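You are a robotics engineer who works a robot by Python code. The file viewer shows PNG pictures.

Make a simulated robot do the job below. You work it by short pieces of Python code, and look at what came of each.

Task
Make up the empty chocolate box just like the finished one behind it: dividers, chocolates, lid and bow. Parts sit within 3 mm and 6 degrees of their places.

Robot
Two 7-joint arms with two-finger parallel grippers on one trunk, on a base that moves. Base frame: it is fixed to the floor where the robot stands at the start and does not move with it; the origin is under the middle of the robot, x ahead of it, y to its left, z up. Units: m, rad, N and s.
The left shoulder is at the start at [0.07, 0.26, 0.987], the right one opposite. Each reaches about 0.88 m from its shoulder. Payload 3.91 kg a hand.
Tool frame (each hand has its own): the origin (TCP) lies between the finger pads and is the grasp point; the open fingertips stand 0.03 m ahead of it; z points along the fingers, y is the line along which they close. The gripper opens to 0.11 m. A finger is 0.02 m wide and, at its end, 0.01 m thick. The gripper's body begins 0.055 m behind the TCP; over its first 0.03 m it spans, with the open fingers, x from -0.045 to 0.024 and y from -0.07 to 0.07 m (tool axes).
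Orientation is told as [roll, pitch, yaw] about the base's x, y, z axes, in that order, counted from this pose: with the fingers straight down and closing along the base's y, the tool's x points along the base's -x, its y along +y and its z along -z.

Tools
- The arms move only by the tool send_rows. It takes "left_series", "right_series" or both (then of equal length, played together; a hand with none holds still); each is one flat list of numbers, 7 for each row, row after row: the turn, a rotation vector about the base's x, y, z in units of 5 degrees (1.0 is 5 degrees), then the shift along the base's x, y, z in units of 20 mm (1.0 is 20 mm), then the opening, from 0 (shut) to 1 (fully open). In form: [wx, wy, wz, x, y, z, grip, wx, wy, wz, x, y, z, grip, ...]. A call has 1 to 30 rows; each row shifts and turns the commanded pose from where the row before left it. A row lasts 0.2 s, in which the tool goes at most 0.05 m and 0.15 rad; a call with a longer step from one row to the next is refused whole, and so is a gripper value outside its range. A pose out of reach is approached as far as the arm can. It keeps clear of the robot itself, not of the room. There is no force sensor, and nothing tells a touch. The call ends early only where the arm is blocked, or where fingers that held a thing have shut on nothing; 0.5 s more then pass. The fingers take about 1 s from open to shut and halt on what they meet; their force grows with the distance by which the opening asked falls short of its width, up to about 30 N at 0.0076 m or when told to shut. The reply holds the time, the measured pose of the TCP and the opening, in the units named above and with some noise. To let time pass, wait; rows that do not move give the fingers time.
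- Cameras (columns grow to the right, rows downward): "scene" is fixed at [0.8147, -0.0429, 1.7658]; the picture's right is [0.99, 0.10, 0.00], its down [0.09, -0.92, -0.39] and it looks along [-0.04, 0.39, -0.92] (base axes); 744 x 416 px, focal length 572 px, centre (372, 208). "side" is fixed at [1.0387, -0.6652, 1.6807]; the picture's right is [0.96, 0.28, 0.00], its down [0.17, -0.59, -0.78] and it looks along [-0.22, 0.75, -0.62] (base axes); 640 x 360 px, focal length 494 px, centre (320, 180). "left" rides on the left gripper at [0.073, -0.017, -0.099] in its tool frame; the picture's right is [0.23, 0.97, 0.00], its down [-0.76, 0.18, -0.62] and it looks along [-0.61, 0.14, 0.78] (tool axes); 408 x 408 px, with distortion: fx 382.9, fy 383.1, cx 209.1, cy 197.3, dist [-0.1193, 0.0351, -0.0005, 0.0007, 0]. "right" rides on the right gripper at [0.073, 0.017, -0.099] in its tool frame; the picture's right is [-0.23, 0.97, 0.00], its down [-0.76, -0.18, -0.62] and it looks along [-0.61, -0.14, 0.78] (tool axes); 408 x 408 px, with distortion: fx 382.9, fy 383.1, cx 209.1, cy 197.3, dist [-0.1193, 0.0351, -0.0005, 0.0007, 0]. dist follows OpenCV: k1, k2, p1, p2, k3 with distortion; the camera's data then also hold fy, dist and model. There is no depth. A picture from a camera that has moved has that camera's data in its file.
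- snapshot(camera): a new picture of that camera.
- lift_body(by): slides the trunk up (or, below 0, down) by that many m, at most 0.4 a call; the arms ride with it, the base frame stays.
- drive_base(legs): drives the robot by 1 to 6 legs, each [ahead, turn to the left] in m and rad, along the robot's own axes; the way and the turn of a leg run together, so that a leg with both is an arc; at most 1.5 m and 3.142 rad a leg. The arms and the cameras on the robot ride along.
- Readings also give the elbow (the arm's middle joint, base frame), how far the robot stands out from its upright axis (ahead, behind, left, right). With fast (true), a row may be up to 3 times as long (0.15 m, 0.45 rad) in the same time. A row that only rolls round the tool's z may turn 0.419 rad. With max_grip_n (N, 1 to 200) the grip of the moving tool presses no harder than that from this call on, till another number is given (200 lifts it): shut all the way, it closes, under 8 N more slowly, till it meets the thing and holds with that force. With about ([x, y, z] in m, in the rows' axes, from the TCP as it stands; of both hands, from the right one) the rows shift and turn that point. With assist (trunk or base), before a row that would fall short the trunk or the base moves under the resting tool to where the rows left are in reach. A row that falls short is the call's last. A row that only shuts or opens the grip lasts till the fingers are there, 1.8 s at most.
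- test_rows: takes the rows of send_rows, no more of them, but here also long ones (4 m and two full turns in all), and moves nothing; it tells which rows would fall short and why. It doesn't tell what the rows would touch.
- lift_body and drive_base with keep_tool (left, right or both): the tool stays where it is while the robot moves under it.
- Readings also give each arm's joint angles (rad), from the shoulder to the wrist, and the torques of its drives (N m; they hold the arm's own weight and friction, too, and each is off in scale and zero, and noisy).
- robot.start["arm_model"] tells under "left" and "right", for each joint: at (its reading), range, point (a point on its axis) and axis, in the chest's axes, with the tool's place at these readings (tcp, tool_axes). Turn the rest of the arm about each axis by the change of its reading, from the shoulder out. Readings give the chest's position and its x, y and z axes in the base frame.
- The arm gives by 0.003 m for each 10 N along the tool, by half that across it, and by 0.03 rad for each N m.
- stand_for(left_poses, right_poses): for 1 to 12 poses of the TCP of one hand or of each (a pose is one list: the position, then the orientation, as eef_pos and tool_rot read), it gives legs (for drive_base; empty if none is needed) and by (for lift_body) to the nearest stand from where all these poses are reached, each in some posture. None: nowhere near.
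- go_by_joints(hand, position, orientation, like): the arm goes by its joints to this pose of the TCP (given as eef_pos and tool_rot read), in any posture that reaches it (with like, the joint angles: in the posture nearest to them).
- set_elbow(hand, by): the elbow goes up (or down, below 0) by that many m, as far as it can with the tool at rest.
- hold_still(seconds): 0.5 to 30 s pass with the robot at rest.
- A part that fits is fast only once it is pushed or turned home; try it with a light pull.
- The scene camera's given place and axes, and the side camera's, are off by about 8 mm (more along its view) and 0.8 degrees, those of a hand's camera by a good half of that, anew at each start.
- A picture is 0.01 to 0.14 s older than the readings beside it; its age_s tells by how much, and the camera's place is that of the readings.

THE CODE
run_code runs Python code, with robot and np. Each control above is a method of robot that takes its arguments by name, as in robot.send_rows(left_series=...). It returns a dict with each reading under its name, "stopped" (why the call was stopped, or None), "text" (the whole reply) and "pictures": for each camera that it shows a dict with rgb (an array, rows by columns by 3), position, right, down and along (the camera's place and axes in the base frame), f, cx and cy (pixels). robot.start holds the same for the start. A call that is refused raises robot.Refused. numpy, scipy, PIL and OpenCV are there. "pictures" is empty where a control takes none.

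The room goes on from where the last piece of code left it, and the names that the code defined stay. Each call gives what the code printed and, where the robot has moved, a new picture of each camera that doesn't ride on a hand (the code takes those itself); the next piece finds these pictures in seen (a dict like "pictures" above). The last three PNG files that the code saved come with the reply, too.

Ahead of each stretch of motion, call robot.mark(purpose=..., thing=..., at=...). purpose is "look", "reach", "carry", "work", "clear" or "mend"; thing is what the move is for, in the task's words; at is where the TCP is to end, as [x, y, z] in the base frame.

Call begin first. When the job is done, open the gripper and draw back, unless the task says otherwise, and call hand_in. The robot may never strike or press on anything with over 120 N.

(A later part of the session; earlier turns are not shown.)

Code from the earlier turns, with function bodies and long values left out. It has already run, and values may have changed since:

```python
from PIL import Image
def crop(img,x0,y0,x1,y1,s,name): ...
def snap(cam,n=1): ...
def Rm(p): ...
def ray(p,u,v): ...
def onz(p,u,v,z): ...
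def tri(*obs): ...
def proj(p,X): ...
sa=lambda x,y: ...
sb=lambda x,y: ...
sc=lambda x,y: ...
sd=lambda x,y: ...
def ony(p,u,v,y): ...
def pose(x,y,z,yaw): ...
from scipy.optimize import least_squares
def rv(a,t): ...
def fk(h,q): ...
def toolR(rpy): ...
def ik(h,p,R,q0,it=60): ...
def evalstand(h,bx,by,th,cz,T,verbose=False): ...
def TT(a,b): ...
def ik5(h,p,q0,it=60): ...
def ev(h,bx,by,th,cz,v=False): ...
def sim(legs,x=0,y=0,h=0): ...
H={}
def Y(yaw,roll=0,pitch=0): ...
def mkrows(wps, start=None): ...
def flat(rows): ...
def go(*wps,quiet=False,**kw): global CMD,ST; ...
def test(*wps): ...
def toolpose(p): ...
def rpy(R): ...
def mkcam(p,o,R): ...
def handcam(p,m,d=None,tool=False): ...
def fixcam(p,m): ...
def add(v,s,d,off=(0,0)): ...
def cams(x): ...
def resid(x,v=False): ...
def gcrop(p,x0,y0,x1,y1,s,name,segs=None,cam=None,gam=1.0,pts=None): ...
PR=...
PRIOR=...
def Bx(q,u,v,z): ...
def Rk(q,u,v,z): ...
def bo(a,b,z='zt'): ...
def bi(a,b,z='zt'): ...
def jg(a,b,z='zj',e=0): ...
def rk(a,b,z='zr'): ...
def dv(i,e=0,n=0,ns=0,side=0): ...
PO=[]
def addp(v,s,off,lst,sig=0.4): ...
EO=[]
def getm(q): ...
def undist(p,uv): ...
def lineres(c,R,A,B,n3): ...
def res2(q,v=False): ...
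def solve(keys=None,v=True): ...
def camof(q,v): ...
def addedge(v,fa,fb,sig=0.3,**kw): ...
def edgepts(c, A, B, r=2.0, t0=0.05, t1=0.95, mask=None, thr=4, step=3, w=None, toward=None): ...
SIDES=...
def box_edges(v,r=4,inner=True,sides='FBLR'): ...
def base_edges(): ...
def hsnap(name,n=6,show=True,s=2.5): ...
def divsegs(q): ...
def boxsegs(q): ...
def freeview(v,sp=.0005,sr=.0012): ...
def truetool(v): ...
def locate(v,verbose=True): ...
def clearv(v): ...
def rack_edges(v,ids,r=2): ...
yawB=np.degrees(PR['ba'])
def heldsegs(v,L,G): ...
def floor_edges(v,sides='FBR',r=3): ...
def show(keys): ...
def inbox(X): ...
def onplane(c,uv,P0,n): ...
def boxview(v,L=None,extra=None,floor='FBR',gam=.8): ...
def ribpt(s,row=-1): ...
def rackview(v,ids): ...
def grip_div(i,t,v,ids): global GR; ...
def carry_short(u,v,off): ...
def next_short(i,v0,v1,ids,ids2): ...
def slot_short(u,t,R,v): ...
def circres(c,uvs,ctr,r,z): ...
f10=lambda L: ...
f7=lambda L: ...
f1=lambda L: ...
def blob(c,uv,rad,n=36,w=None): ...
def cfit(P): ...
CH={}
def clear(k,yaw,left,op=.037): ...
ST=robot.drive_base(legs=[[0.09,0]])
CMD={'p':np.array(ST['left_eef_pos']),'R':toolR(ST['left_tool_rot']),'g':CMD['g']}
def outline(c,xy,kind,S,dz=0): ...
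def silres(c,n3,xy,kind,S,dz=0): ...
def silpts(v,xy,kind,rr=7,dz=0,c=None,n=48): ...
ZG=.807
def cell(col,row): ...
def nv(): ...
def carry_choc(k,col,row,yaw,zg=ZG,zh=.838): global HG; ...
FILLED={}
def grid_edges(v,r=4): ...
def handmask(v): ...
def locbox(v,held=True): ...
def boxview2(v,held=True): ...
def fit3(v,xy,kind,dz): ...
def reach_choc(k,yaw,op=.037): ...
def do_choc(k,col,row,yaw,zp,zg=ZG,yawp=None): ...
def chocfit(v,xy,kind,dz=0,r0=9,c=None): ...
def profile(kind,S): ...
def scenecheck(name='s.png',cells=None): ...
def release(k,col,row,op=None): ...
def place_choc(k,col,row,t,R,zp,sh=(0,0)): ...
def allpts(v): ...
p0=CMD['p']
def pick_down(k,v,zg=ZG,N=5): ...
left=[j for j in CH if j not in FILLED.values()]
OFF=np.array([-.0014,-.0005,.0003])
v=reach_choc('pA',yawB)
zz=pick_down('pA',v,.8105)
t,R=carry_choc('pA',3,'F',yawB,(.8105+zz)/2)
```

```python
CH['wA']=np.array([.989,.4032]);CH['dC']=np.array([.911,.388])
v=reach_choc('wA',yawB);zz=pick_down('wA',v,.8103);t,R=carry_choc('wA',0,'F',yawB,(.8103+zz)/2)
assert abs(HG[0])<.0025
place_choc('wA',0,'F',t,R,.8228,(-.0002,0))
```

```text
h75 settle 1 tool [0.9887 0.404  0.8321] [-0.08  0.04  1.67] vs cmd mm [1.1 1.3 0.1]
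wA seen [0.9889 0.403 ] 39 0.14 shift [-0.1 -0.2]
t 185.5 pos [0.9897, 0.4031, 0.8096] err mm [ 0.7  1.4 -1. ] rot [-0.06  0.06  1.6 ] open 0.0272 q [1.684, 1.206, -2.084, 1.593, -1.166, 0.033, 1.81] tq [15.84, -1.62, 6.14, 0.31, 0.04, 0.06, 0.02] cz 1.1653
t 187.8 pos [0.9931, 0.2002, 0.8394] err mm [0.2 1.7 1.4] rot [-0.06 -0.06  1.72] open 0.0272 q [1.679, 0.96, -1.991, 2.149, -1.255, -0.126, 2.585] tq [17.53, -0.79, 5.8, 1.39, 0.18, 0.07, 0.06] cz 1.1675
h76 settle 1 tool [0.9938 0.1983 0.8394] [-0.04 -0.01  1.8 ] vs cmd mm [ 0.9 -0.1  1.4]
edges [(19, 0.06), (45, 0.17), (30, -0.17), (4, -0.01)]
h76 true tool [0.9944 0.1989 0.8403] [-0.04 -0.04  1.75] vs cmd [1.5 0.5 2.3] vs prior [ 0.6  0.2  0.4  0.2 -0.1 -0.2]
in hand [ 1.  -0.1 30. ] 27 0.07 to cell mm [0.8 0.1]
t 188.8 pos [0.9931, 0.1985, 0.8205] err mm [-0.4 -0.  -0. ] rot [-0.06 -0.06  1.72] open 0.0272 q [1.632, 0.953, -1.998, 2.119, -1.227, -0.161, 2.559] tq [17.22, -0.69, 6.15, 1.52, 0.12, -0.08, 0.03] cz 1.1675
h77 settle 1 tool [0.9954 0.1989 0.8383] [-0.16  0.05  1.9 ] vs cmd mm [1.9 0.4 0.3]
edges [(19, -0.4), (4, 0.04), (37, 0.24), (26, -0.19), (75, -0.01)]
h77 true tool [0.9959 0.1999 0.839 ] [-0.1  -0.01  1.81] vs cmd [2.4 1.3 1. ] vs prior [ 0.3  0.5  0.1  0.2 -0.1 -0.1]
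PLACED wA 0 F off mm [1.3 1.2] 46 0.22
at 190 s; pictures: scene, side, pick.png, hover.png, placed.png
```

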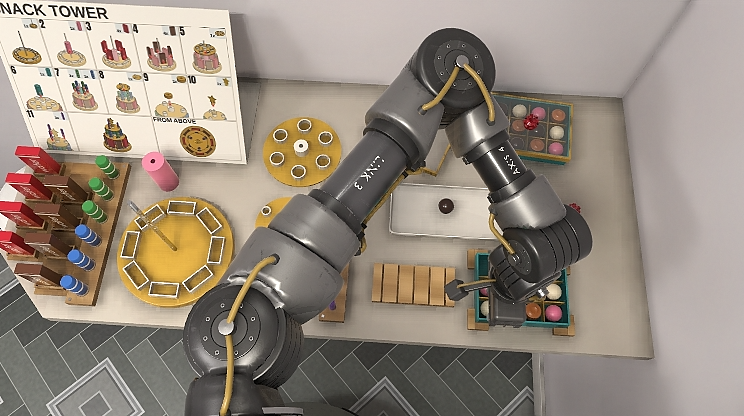

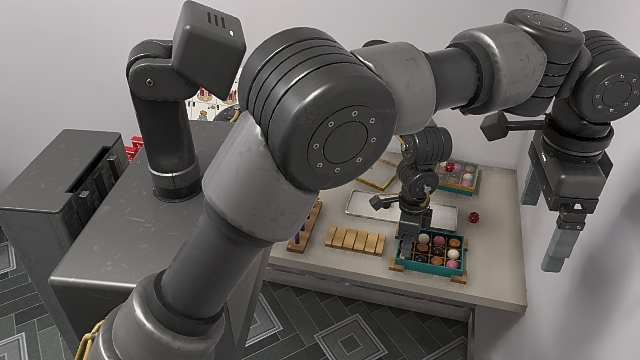

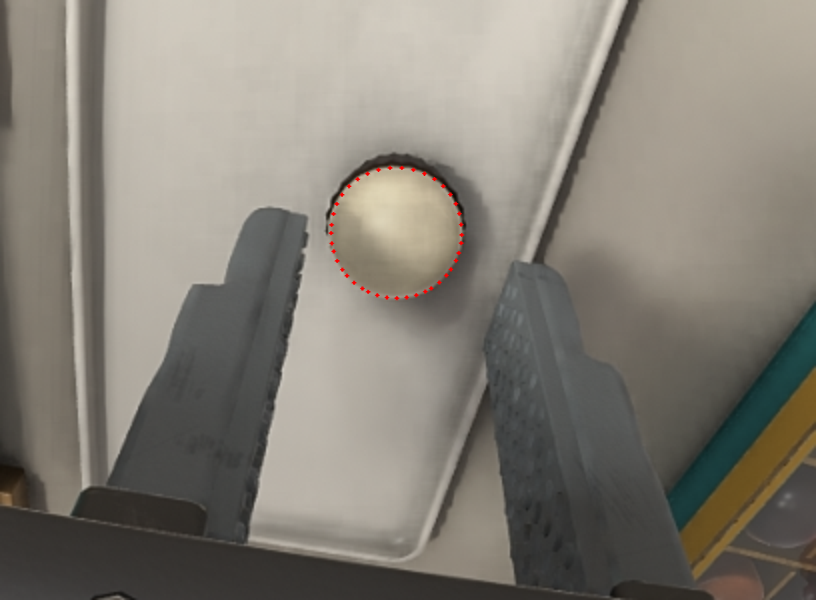

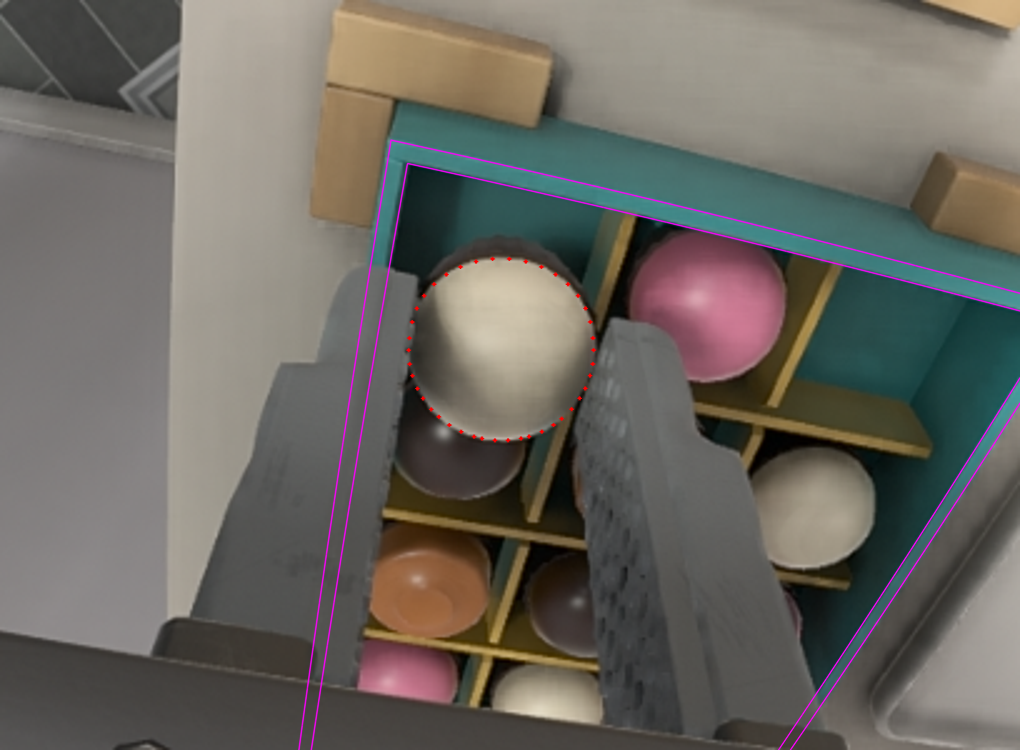

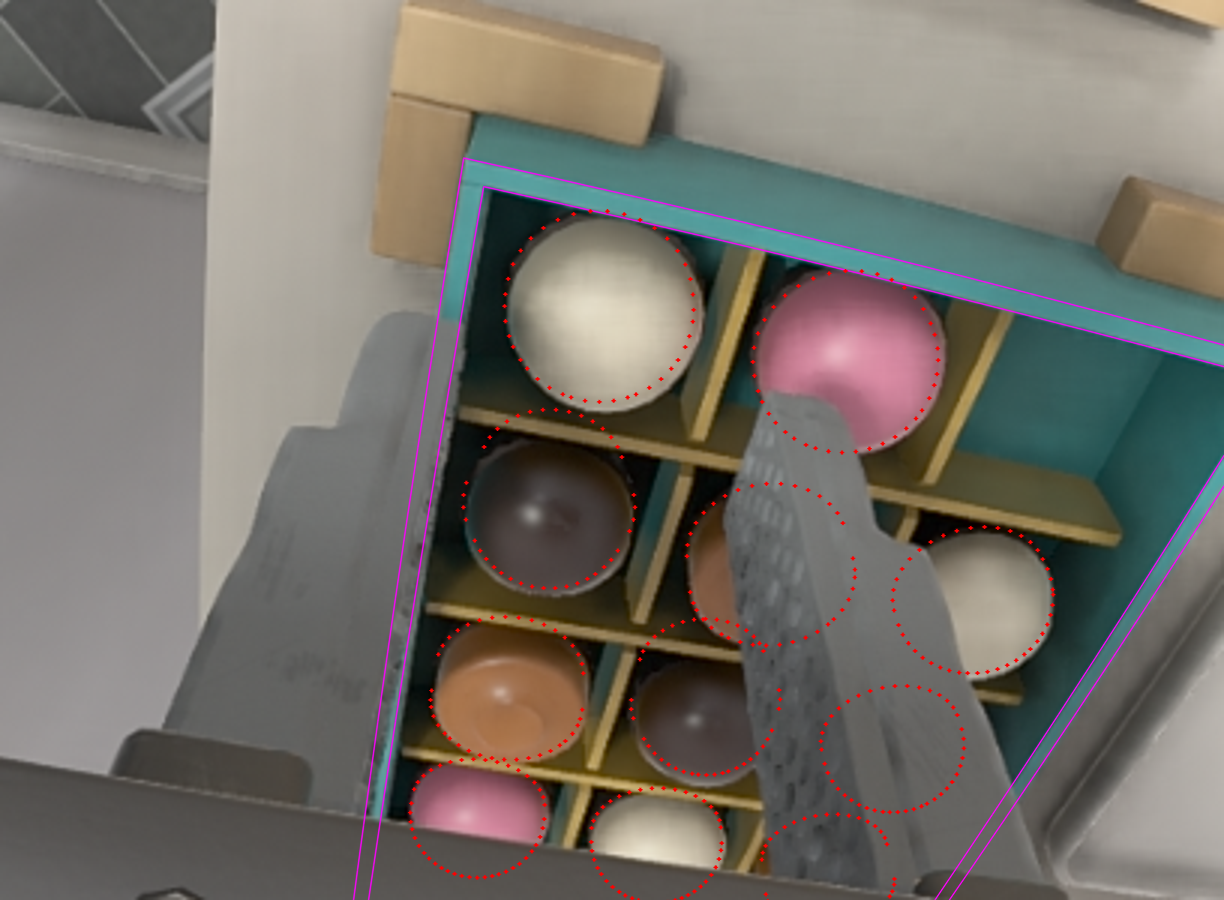

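```python
v=reach_choc('dC',yawB);zz=pick_down('dC',v,.8095);t,R=carry_choc('dC',0,'B',yawB,(.8095+zz)/2)
assert abs(HG[0])<.0025
place_choc('dC',0,'B',t,R,.8228,(-.0004,-.0005))
```

```text
h78 settle 1 tool [0.9096 0.3883 0.8323] [-0.14  0.14  1.81] vs cmd mm [-0.   0.8  0.3]
dC seen [0.9109 0.3881] 48 0.18 shift [-0.1  0.1]
t 194.4 pos [0.9111, 0.3883, 0.8101] err mm [-0.3  1.   0.3] rot [-0.17  0.06  1.72] open 0.0277 q [1.681, 1.415, -2.051, 1.852, -1.208, -0.082, 1.845] tq [10.97, -1.48, 5.97, 1.16, -0.07, -0.01, 0.11] cz 1.1652
t 196.5 pos [0.9907, 0.2754, 0.839] err mm [0.4 1.  1. ] rot [-0.17  0.06  1.72] open 0.0277 q [1.705, 1.112, -2.014, 2.0, -1.253, -0.073, 2.292] tq [16.72, -1.19, 6.87, 0.71, 0.15, 0.05, 0.0] cz 1.1685
h79 settle 1 tool [0.9908 0.2746 0.8394] [-0.16  0.2   1.9 ] vs cmd mm [0.4 0.2 1.4]
edges [(47, -0.04), (35, 0.02)]
h79 true tool [0.9911 0.2748 0.8398] [-0.16  0.13  1.79] vs cmd [0.8 0.4 1.8] vs prior [-0.   0.4  0.1  0.1  0.1 -0.4]
in hand [ 1.3 -0.1 30. ] 22 0.22 to cell mm [2.  0.2]
t 197.5 pos [0.9931, 0.2752, 0.8203] err mm [ 1.1  1.1 -0.7] rot [-0.06  0.06  1.72] open 0.0277 q [1.66, 1.1, -2.018, 1.97, -1.215, -0.101, 2.272] tq [16.4, -1.34, 5.66, 1.54, 0.12, 0.03, 0.12] cz 1.1685
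h80 settle 1 tool [0.992  0.2746 0.8387] [-0.03  0.25  1.8 ] vs cmd mm [0.  0.5 0.7]
edges [(54, 0.01), (54, 0.0)]
h80 true tool [0.9923 0.2745 0.8387] [-0.04  0.14  1.79] vs cmd [0.3 0.4 0.7] vs prior [-0.   0.1  0.   0.  -0.1  0.5]
PLACED dC 0 B off mm [ 0.6 -0.9] 22 0.07
at 199 s; pictures: scene, side, pick.png, hover.png, placed.png
```

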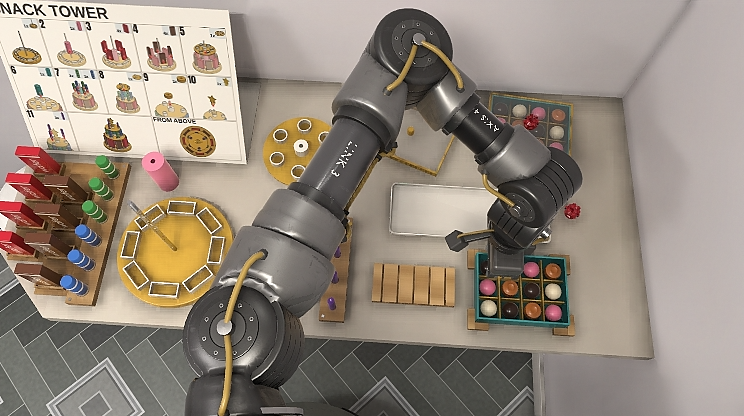

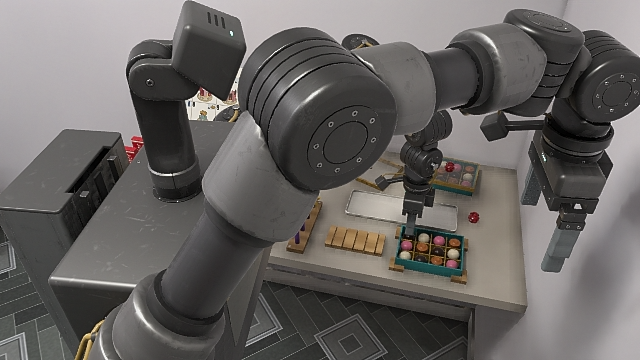

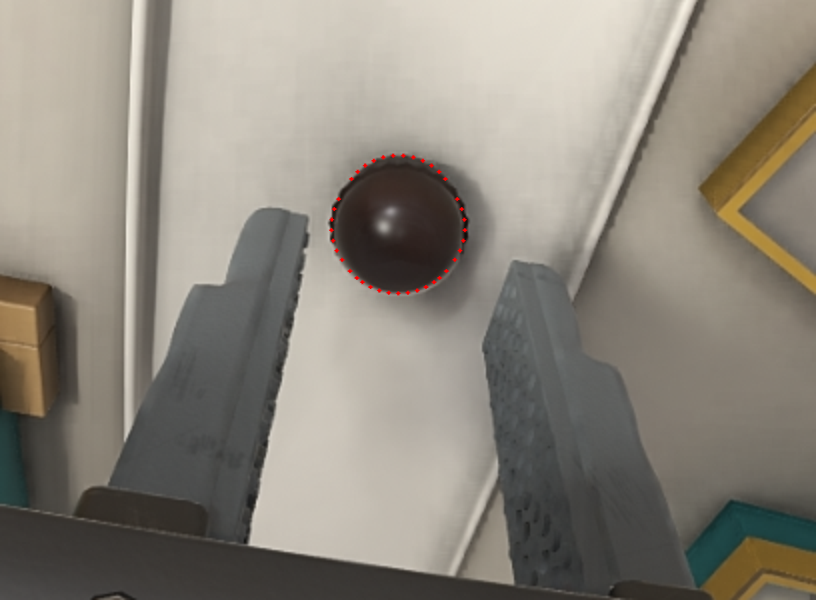

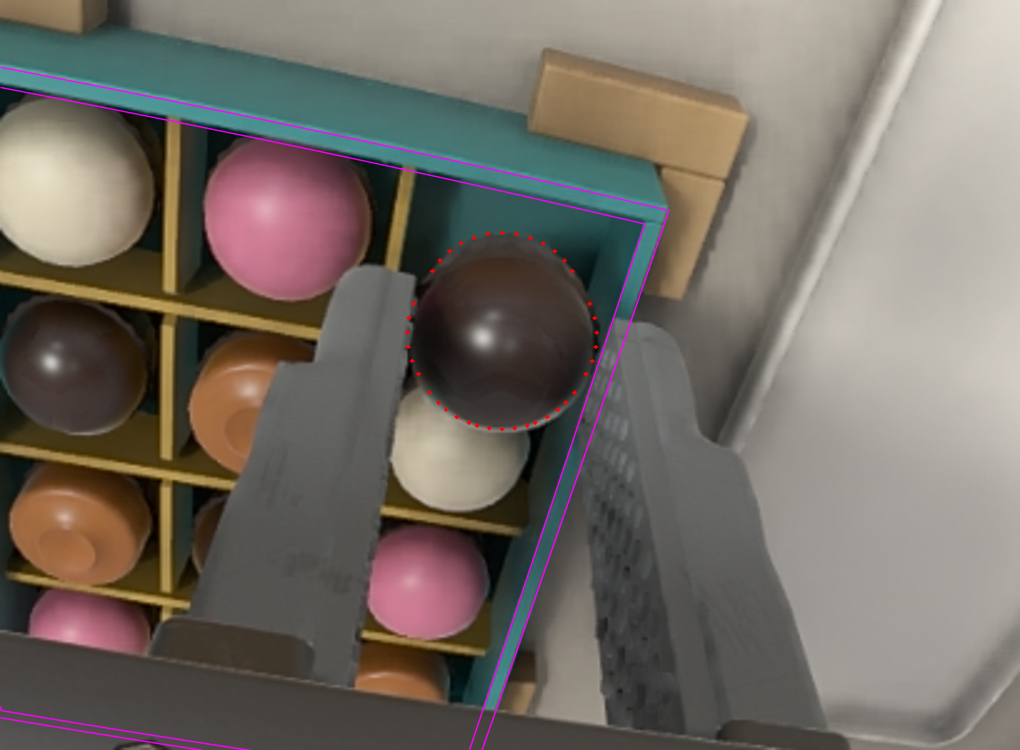

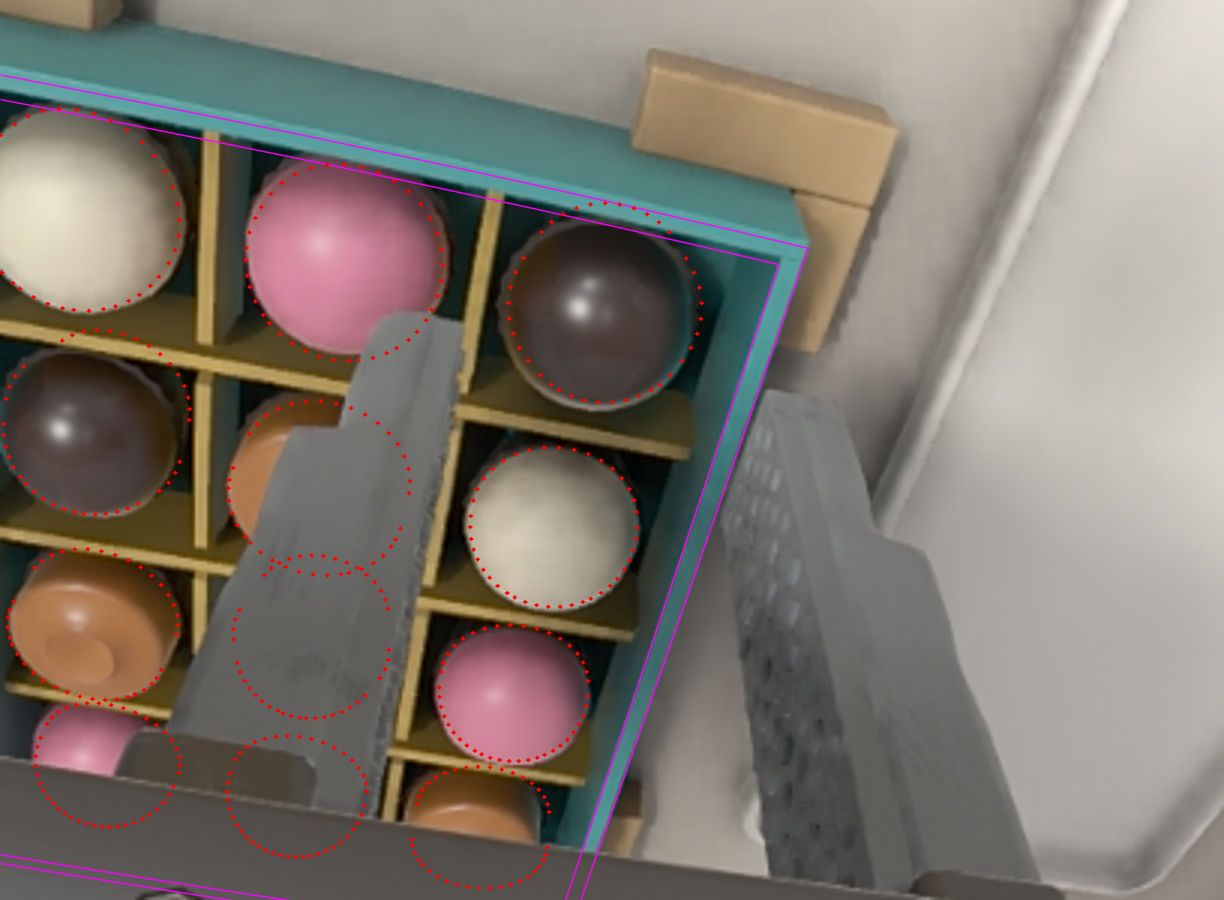

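```python
def grid_edges_all(v,r=3):
    Rb=rv([0,0,1],PR['ba']);cp=inbox(camof(PR,v)['position'])
    for s in(-1,1):
        for w in(-.0187,.0191):
            for col in range(4):
                for a0,a1 in((.005,.011),(.027,.033)):
                    addedge(v,lambda q,a=(col-2)*.038+a0,b=w+s*.0011:Bx(q,a,b,.7805),lambda q,a=(col-2)*.038+a1,b=w+s*.0011:Bx(q,a,b,.7805),r=r,sig=1.5,thr=15,w=(1,.5,-1),toward=Rb@[0,-s,0],step=1.5)
        for u in(-.038,0,.038):
            for b0 in(-.026,.012):
                addedge(v,lambda q,a=b0,b=u+s*.0011:Bx(q,b,a,.7805),lambda q,a=b0+.014,b=u+s*.0011:Bx(q,b,a,.7805),r=r,sig=1.2,thr=15,w=(1,.5,-1),toward=Rb@[-s,0,0],step=1.5)
def relocate(v):
    for r in(3.5,1.5):
        clearv(v);grid_edges_all(v,r);c=camof(PR,v)
        for k,(a,b,o) in SIDES.items():
            if (c['position']-(bo(*a)(PR)+bo(*b)(PR))/2)@np.array(o)<-.003: addedge(v,bo(*a),bo(*b),r=r,w=(1,-.5,-.3),toward=o,t0=.03,t1=.97,thr=12,step=2)
            addedge(v,bi(*a),bi(*b),r=r,w=(-.5,1,0),toward=o,thr=8)
        locate(v,False)
    print(v,np.array([PR[f'{v}_{i}']-PRIOR[f'{v}_{i}'][0] for i in range(6)])*1000)
VS={'h71':[(0,'F'),(3,'F'),(0,'B')],'h74':[(0,'F'),(0,'B')],'h77':[(0,'B')],'h80':[],'h68':[(0,'F'),(3,'F'),(0,'B'),(3,'B')]}
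for v in VS: relocate(v)
# the dark ones by their own dome outline, with the dome model of the others for comparison
for cl,j in sorted(FILLED.items()):
    out=[]
    for v,miss in VS.items():
        if cl in miss: continue
        c=camof(PR,v)
        if np.linalg.norm(c['position'][:2]-cell(*cl))>.125: continue
        h,n,e=chocfit(v,cell(*cl),j[0],-.0015,r0=6)
        if h is not None and n>=20: out.append((v,((h-cell(*cl))*1000).round(1),n,e))
    print(cl,j,out)
Image.fromarray(np.hstack([gcrop(H[v],0,0,408,300,2.3,None,boxsegs(PR),camof(PR,v),gam=.7,pts=allpts(v)) for v in('h74','h80')])).save('a.png')
```

```text
h71 [-0.0523  1.1861  0.4205 -0.8006 -0.3202 -0.2779]
h74 [ 0.2403  0.2076 -0.0828  0.1688 -0.2583 -0.4792]
h77 [ 0.3306  0.4336  0.0383  1.0256  1.2282 -0.2852]
h80 [ 1.1648  0.1423 -0.2572 -0.0495  0.5909  1.185 ]
h68 [-0.2864  0.6287  0.3542 -0.2502 -0.1821 -0.7069]
(0, 'B') dC [('h80', array([ 1.4, -0.9]), 25, 0.12)]
(0, 'F') wA [('h77', array([0.9, 1.1]), 46, 0.2), ('h80', array([0.9, 1.2]), 32, 0.2)]
(0, 'M') pB [('h77', array([-0.6,  0.5]), 32, 0.13), ('h80', array([-0.5,  0.1]), 29, 0.21), ('h68', array([-1.3,  0. ]), 20, 0.12)]
(1, 'B') wB [('h71', array([ 0.7, -0.4]), 32, 0.12), ('h80', array([ 1. , -0.2]), 48, 0.21)]
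(1, 'F') dA [('h68', array([ 0.1, -0.1]), 29, 0.2)]
(1, 'M') cA [('h71', array([-0.5,  0.2]), 36, 0.1), ('h68', array([-0.7,  0.1]), 31, 0.09)]
(2, 'B') pC [('h71', array([ 0.7, -0. ]), 27, 0.16), ('h74', array([1.3, 0. ]), 29, 0.11)]
(2, 'F') cB [('h74', array([-0.4,  0.7]), 31, 0.08), ('h68', array([-0.3,  0.7]), 40, 0.06)]
(2, 'M') dB [('h74', array([1.4, 0.6]), 32, 0.17), ('h68', array([1.4, 0.1]), 22, 0.1)]
(3, 'B') cC [('h71', array([ 0.4, -1.6]), 34, 0.08), ('h74', array([ 0.7, -1.4]), 40, 0.13)]
(3, 'F') pA [('h74', array([-1.2,  0.4]), 47, 0.14)]
(3, 'M') wC [('h71', array([0.1, 0.2]), 48, 0.18), ('h74', array([0.1, 0.6]), 30, 0.11), ('h68', array([0.1, 0.3]), 33, 0.14)]
at 199 s; pictures: a.png
```

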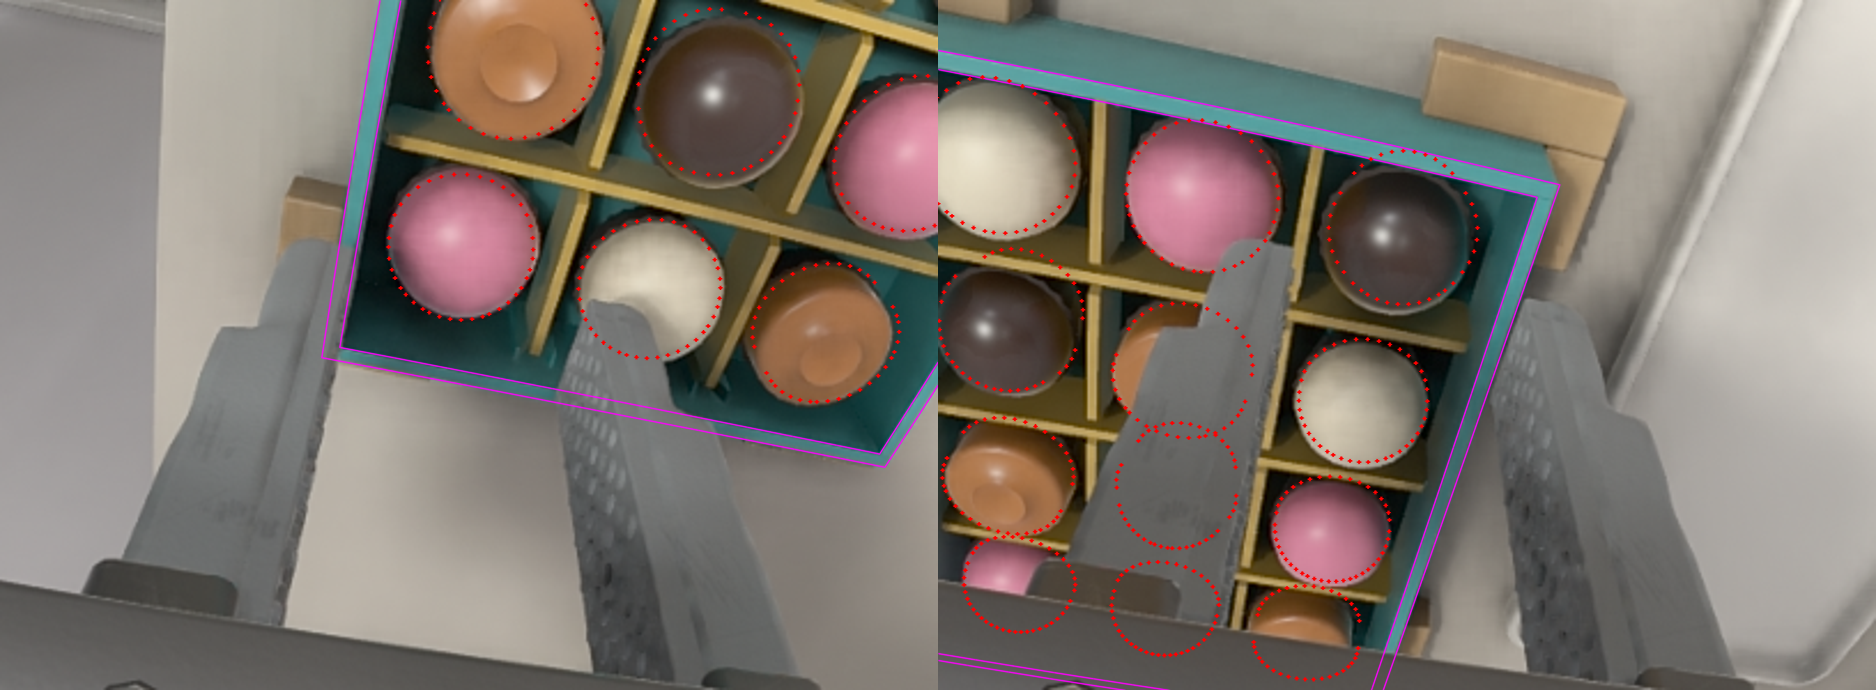

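```python
cS=camof(PR,'S');cD=camof(PR,'D')
sa=lambda x,y:(cS,340+x/4,70+y/4);sb=lambda x,y:(cD,310+x/6,135+y/6)
LC=np.array([tri(sa(*a),sb(*b))[0] for a,b in[((186,99),(292,89)),((480,210),(561,192)),((385,415),(438,322)),((81,293),(160,205))]]);print(LC,LC.mean(0))
print(tri(sa(283,238),sb(362,173)),tri(sa(283,249),sb(362,194)))
e=(LC[1]-LC[0]+LC[2]-LC[3])/2;yawL=np.degrees(np.arctan2(e[1],e[0]));print(yawL,np.linalg.norm(e),np.linalg.norm(LC[0]-LC[3]))
print('bow on finished box',tri((cS,470+549/9,80+375/9),sb(838,190)),'lid of it',tri(sa(579,305),sb(645,251)),tri(sa(934,135),sb(1019,173)))
kn=LC.mean(0)[:2]+[0,-.002]
W=[([kn[0]+.012,kn[1]-.02,.88],yawL,.032,.04),([*kn,.868],None,None,.03)]
test(*W,([*kn,.80],None,None))
robot.mark(purpose='reach',thing='lid',at=[*kn,.808])
r=go(*W);print(r['left_elbow']);vL1=nv();hsnap(vL1,s=3);freeview(vL1)
```

```text
[[0.7766 0.6231 0.7762]
 [0.9292 0.5745 0.7747]
 [0.8889 0.4566 0.7714]
 [0.7355 0.5063 0.7737]] [0.8325 0.5401 0.774 ]
(array([0.8321, 0.5372, 0.7924]), np.float64(0.0012561903790989412)) (array([0.8327, 0.5397, 0.7776]), np.float64(0.0010747588012234572))
-17.826155931672876 0.1606767368181581 0.12384285357028885
bow on finished box (array([1.0632, 0.5719, 0.8061]), np.float64(0.0015804711772262464)) lid of it (array([0.9778, 0.517 , 0.7898]), np.float64(0.0013538811924548191)) (array([1.1503, 0.6301, 0.7942]), np.float64(0.0010645374357163412))
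left hand would fall short: row 7, 8 (row 7: joint 5 at its end (1 is at the shoulder); short by 0.009 m and 0.017 rad; another posture of the arm reaches the last pose; with assist the robot looks for a place from which the rows are in reach)
t 200.7 pos [0.8692, 0.4819, 0.8736] err mm [ 36.7 -56.2   5.6] rot [  0.    -0.34 -14.67] open 0.0325 q [1.792, 1.566, -1.895, 1.618, -1.463, -0.002, 1.192] tq [8.33, -5.17, 6.44, 1.25, 0.15, -0.13, 0.05] cz 1.1684
[0.6453, 0.4228, 1.1654]
h81 settle 1 tool [0.8699 0.4815 0.8743] [ -0.04  -0.22 -14.7 ] vs cmd mm [ 37.3 -56.7   6.3]
at 201 s; pictures: scene, side, h81.png
```

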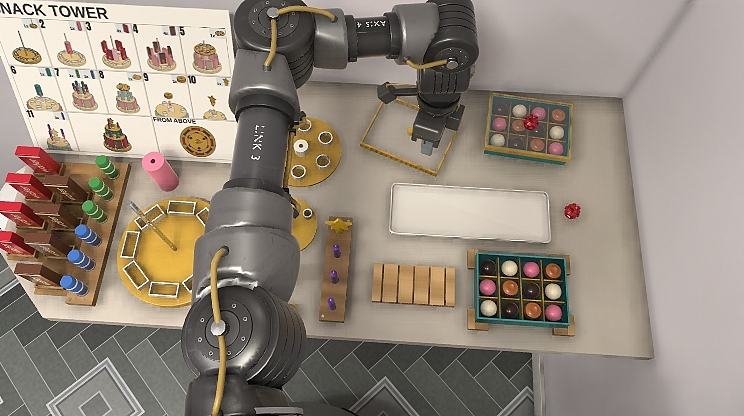

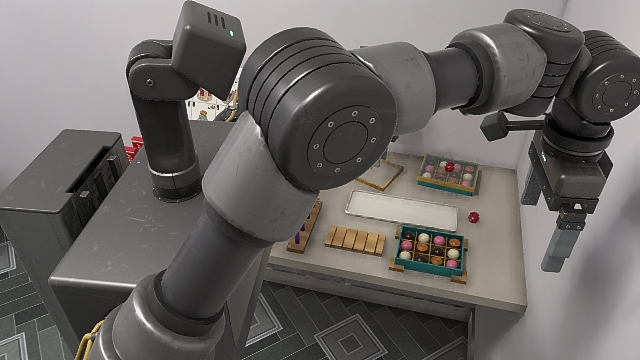

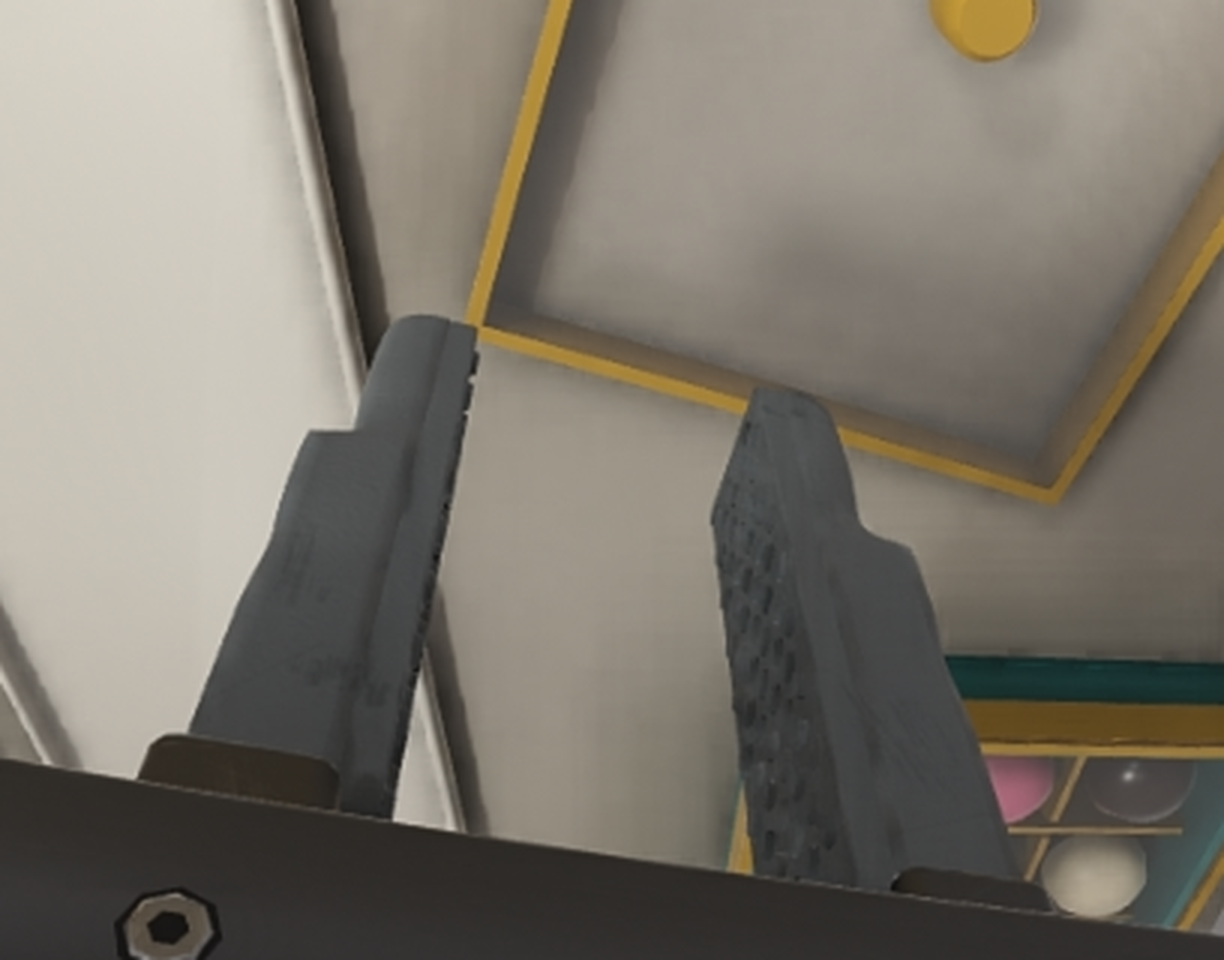

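```python
print(ST['text'][:600])
t,R=truetool(vL1);CMD={'p':t.copy(),'R':R.copy(),'g':.032}
def test(*wps):
    s=robot.test_rows(left_series=flat(mkrows(wps)[0]))['text'];print(s);return s.startswith('every row')
for z in(.85,.835):
    test(([*kn,z],yawL,None,.03),([*kn,.808],None,None,.02))
test(([*kn,.835],yawL,None,.03),([*kn,.808],None,None,.02),([*kn,.83],None,None,.02),([.95,.38,.855],-5,None,.04),([1.05,.239,.855],yawB,None,.04))
test(([*kn,.835],yawL,None,.015),([*kn,.808],None,None,.02))
```

```text
time: 200.7
left_eef_pos: [0.8692, 0.4819, 0.8736]
left_tool_rot: [0.0, -0.006, -0.256]
left_opening: 0.0325
left_joint angles: [1.792, 1.566, -1.895, 1.618, -1.463, -0.002, 1.192]
left_joint torques: [8.33, -5.17, 6.44, 1.25, 0.15, -0.13, 0.05]
left_elbow: [0.6453, 0.4228, 1.1654]
left hand out of reach, approached as far as the arm can: row 7 (row 7: joint 5 at its end (1 is at the shoulder); short by 0.009 m and 0.017 rad)
right_eef_pos: [1.174, -0.1464, 1.2618]
right_tool_rot: [0.0, 0.001, 0.175]
right_opening: 0.1101
right_joint angles: [2.667, -0.216, -2.567, 1.25, -0.436, 1.361, -2.967]
every row is in reach
every row is in reach
every row is in reach
every row is in reach
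at 201 s; pictures: scene, side
```

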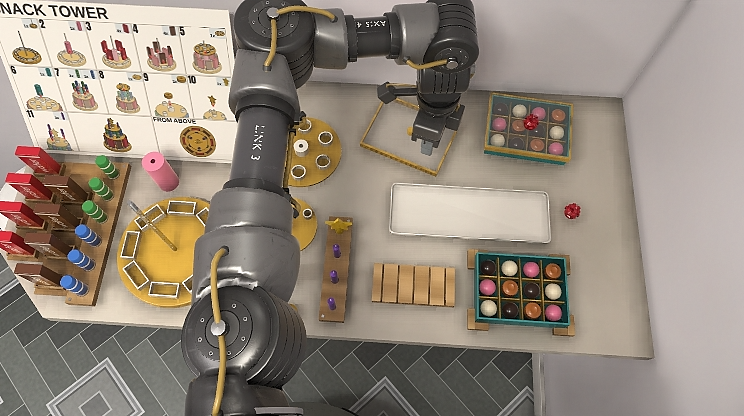

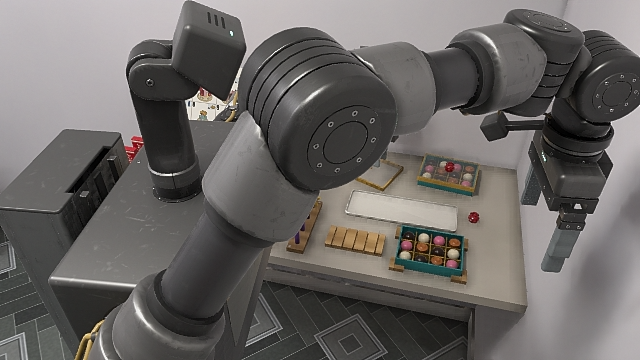

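```python
r=go(([*kn,.84],yawL,.03,.03));print(r['left_elbow'],'reach' in r['text']);vL2=nv();hsnap(vL2,s=3);freeview(vL2)
scenecheck()
```

```text
t 201.8 pos [0.831, 0.5384, 0.8385] err mm [-1.5  0.3 -1.5] rot [  0.06  -0.06 -17.53] open 0.0295 q [1.696, 1.585, -1.937, 1.388, -1.332, 0.042, 0.897] tq [8.47, -2.28, 6.63, 0.67, -0.04, -0.08, 0.12] cz 1.1685
[0.6323, 0.425, 1.1605] False
h82 settle 1 tool [0.8326 0.5393 0.8399] [  0.1    0.02 -17.42] vs cmd mm [ 0.   1.2 -0.1]
Fi 10 2.3; Bi 30 2.4; Li 38 -0.3; R 26 0.1; Ri 38 0.3; 
(3, 'M') wC [0.5 3.5] 8.13
(0, 'M') pB [-0.7  3.1] 7.95
(1, 'M') cA [0.8 4.4] 7.58
(2, 'M') dB [-0.6  2.2] 8.4
(1, 'B') wB [0.5 2.6] 7.8
(2, 'B') pC [1.5 3.2] 7.74
(1, 'F') dA [-1.   1.9] 8.3
(2, 'F') cB [1.8 4.5] 7.76
(3, 'B') cC [2.  3.3] 7.56
(3, 'F') pA [-0.8  3.3] 8.15
(0, 'F') wA [0.5 3.5] 8.1
(0, 'B') dC [-1.5  0.9] 8.1
at 202 s; pictures: scene, side, h82.png, s.png
```

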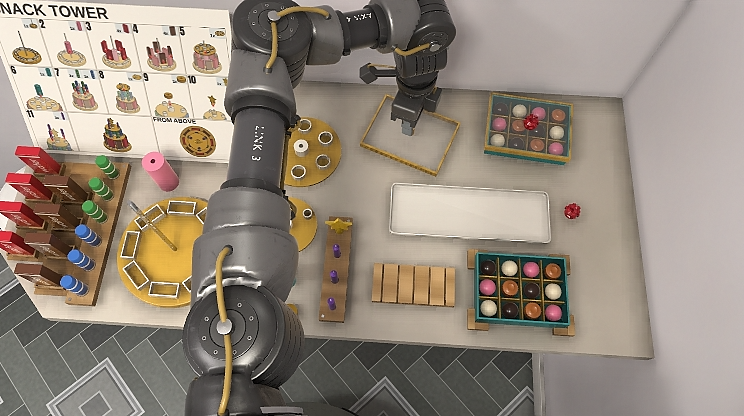

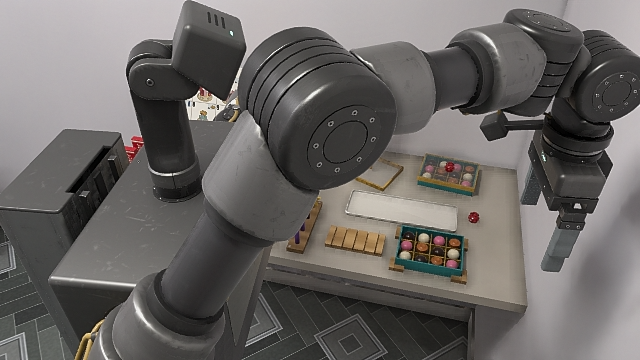

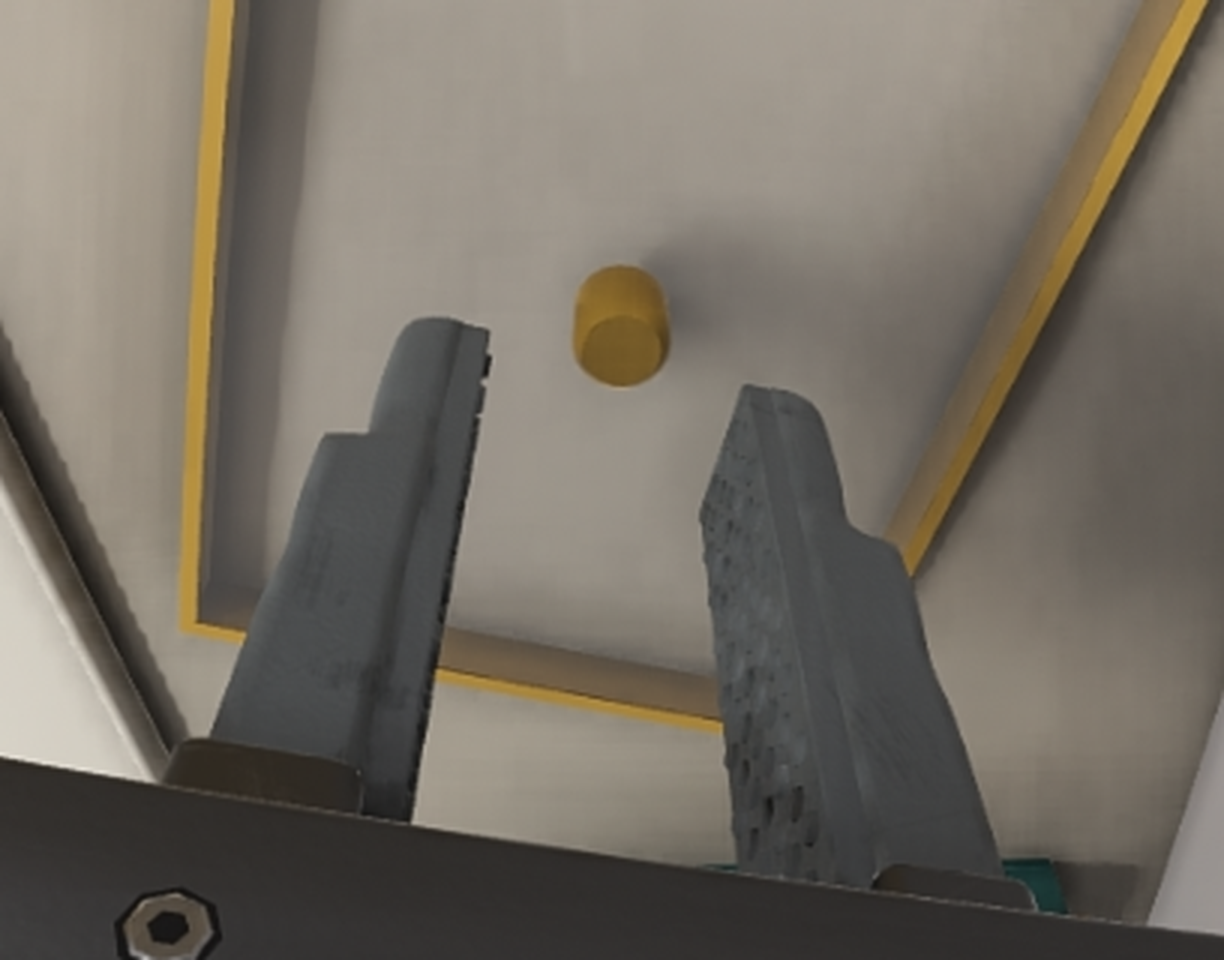

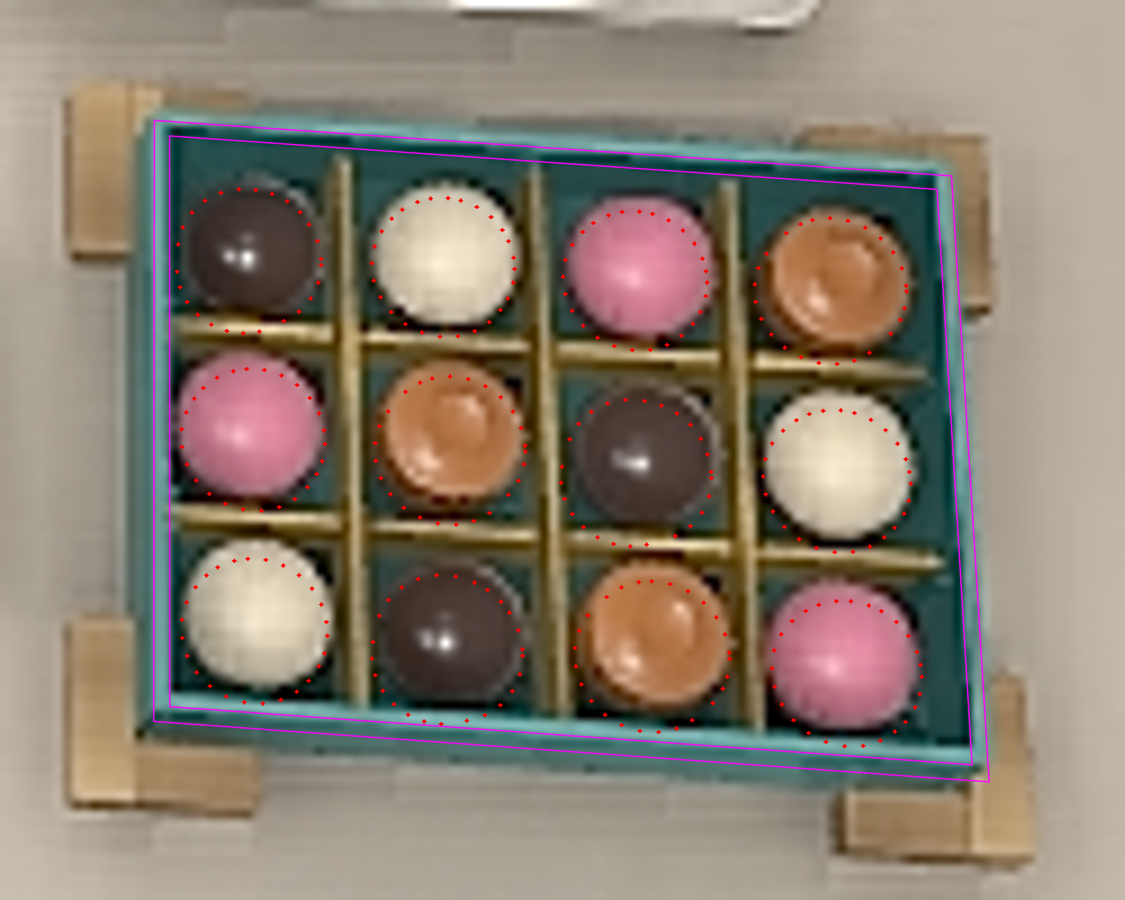

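```python
PR.update(lx=kn[0],ly=kn[1]+.003,la=np.radians(yawL),KL=.166,KW=.128,kz=.776,kt=.003)
def Ld(q,u,v,z): c,s=np.cos(q['la']),np.sin(q['la']);return np.array([q['lx']+c*u-s*v,q['ly']+s*u+c*v,z])
def lo(a,b,z='kz'): return lambda q:Ld(q,a*q['KL']/2,b*q['KW']/2,q[z])
def li(a,b,z='kz'): return lambda q:Ld(q,a*(q['KL']/2-q['kt']),b*(q['KW']/2-q['kt']),q[z])
PR.update(nz=.79,nr=.006)
def subsolve(views,keys,extra=None):
    keys=keys+[f'{v}_{i}' for v in views for i in range(6)];x0=np.array([PR[k] for k in keys]);po=[o for o in PO if o[0] in views];eo=[o for o in EO if o[0] in views]
    def f(x,vb=False):
        q={**PR,**dict(zip(keys,x))};C={v:camof(q,v) for v in views};RR={v:Rm(c) for v,c in C.items()};out=[]
        for w,fn,uv,s in po:
            e=proj(C[w],fn(q))[0]-uv;out+=list(e/s)
            if vb: print('pt',w,e.round(1),end=' ')
        for w,fa,fb,n3,s,uv in eo:
            e=lineres(C[w],RR[w],fa(q),fb(q),n3);out+=list(e/s/np.sqrt(max(1,len(e)/3)))
            if vb: print(w,len(e),e.mean().round(2),e.std().round(2),end=' | ')
        if extra: out+=list(extra(q,C))
        return np.r_[out,[(q[k]-PRIOR[k][0])/PRIOR[k][1] for k in keys if k in PRIOR],(x-x0)/.05]
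    s=least_squares(f,x0,x_scale=1e-3,loss='soft_l1',f_scale=2);PR.update(zip(keys,s.x));sd=np.sqrt(np.diag(np.linalg.inv(s.jac.T@s.jac)));f(s.x,True)
    print('\n'+', '.join(f'{k}={PR[k]*1000:.1f}±{d*1000:.1f}' for k,d in zip(keys,sd) if '_' not in k))
ktop=lambda q:Ld(q,0,0,q['nz'])
addp(vL1,3,(0,0),[(lo(1,1),(1057,505)),(li(1,-1),(484,325)),(ktop,(989,19))],.6)
addp(vL2,3,(0,0),[(lo(1,-1),(180,632)),(ktop,(622,350))],.6)
addp('h78',2,(0,0),[(lo(1,-1),(717,213)),(lo(1,-1,'z0'),(698,190))],.8)
def ex(q,C): return [(np.linalg.norm(onz(C[vL2],u/3,w/3,q['kz'])[:2]-[q['lx'],q['ly']])-q['nr'])/.0003 for u,w in[(622,264),(592,273),(652,273),(577,298),(667,298)]]+[((q['KL']-q['KW'])-.038)/.0004]
KEYS='lx ly la KL KW kz kt nz nr'.split()
subsolve([vL1,vL2,'h78'],KEYS,ex)
def lid_edges(v,r,sides='FBR',inner=True):
    Rb=rv([0,0,1],PR['la'])
    for k in sides:
        a,b,o=SIDES[k];addedge(v,lo(*a),lo(*b),r=r,w=(1,.5,-1.5),toward=-Rb@o,thr=15)
        if inner: addedge(v,li(*a),li(*b),r=r,w=(1,.5,-1.5),toward=Rb@o,thr=15)
for r in(5,2):
    for v in(vL1,vL2): clearv(v);lid_edges(v,r)
    subsolve([vL1,vL2,'h78'],KEYS,ex)
def lidsegs(q): return [(f(*a)(q),f(*b)(q)) for f in(lo,li) for a,b,o in SIDES.values()]+[(li(*a,'z0')(q),li(*b,'z0')(q)) for a,b,o in SIDES.values()]
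gcrop(H[vL2],0,0,408,300,3,'a.png',lidsegs(PR),camof(PR,vL2));t,R=truetool(vL2);print(t,rpy(R),np.degrees(PR['la']))
```

```text
pt h81 [-0.6 -0.1] pt h81 [-0. -0.] pt h81 [ 0.9 -0.3] pt h82 [0.1 0.2] pt h82 [ 0.  -0.3] pt h78 [-0.6  0.2] pt h78 [0.4 0.2] 
lx=832.9±0.5, ly=541.3±0.5, la=-325.9±3.7, KL=164.4±0.7, KW=126.7±0.7, kz=772.7±0.7, kt=3.7±0.5, nz=786.0±1.2, nr=7.1±0.3
pt h81 [-0.5  0.3] pt h81 [-0.7  0.1] pt h81 [ 1.6 -0.3] pt h82 [-0.4  0.1] pt h82 [ 0.  -0.4] pt h78 [-0.5  0.2] pt h78 [0.4 0.1] h81 45 0.01 0.05 | h81 43 0.03 0.06 | h81 38 -0.07 0.04 | h81 39 0.03 0.08 | h81 43 -0.02 0.09 | h81 42 0.04 0.06 | h82 70 -0.05 0.1 | h82 64 0.09 0.08 | h82 58 -0.06 0.09 | h82 53 0.07 0.12 | h82 27 0.02 0.07 | h82 27 -0.01 0.07 | 
lx=833.2±0.4, ly=541.5±0.4, la=-330.0±1.3, KL=164.4±0.6, KW=126.7±0.5, kz=772.7±0.6, kt=3.2±0.1, nz=785.4±0.9, nr=7.3±0.2
pt h81 [-0.5  0.3] pt h81 [-0.7  0.1] pt h81 [ 1.6 -0.3] pt h82 [-0.4  0.1] pt h82 [ 0.  -0.4] pt h78 [-0.5  0.2] pt h78 [0.4 0.1] h81 44 0.01 0.06 | h81 43 0.03 0.05 | h81 38 -0.08 0.04 | h81 39 0.04 0.07 | h81 42 -0.02 0.08 | h81 43 0.04 0.07 | h82 69 -0.06 0.1 | h82 65 0.09 0.08 | h82 57 -0.06 0.09 | h82 53 0.07 0.11 | h82 27 0.01 0.08 | h82 27 -0.01 0.07 | 
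lx=833.2±0.4, ly=541.5±0.4, la=-330.1±1.3, KL=164.4±0.6, KW=126.7±0.5, kz=772.7±0.6, kt=3.2±0.1, nz=785.4±0.9, nr=7.3±0.2
[0.832  0.5386 0.8393] [  0.0713  -0.0395 -17.4728] -18.910657222436875
at 202 s; pictures: a.png
```

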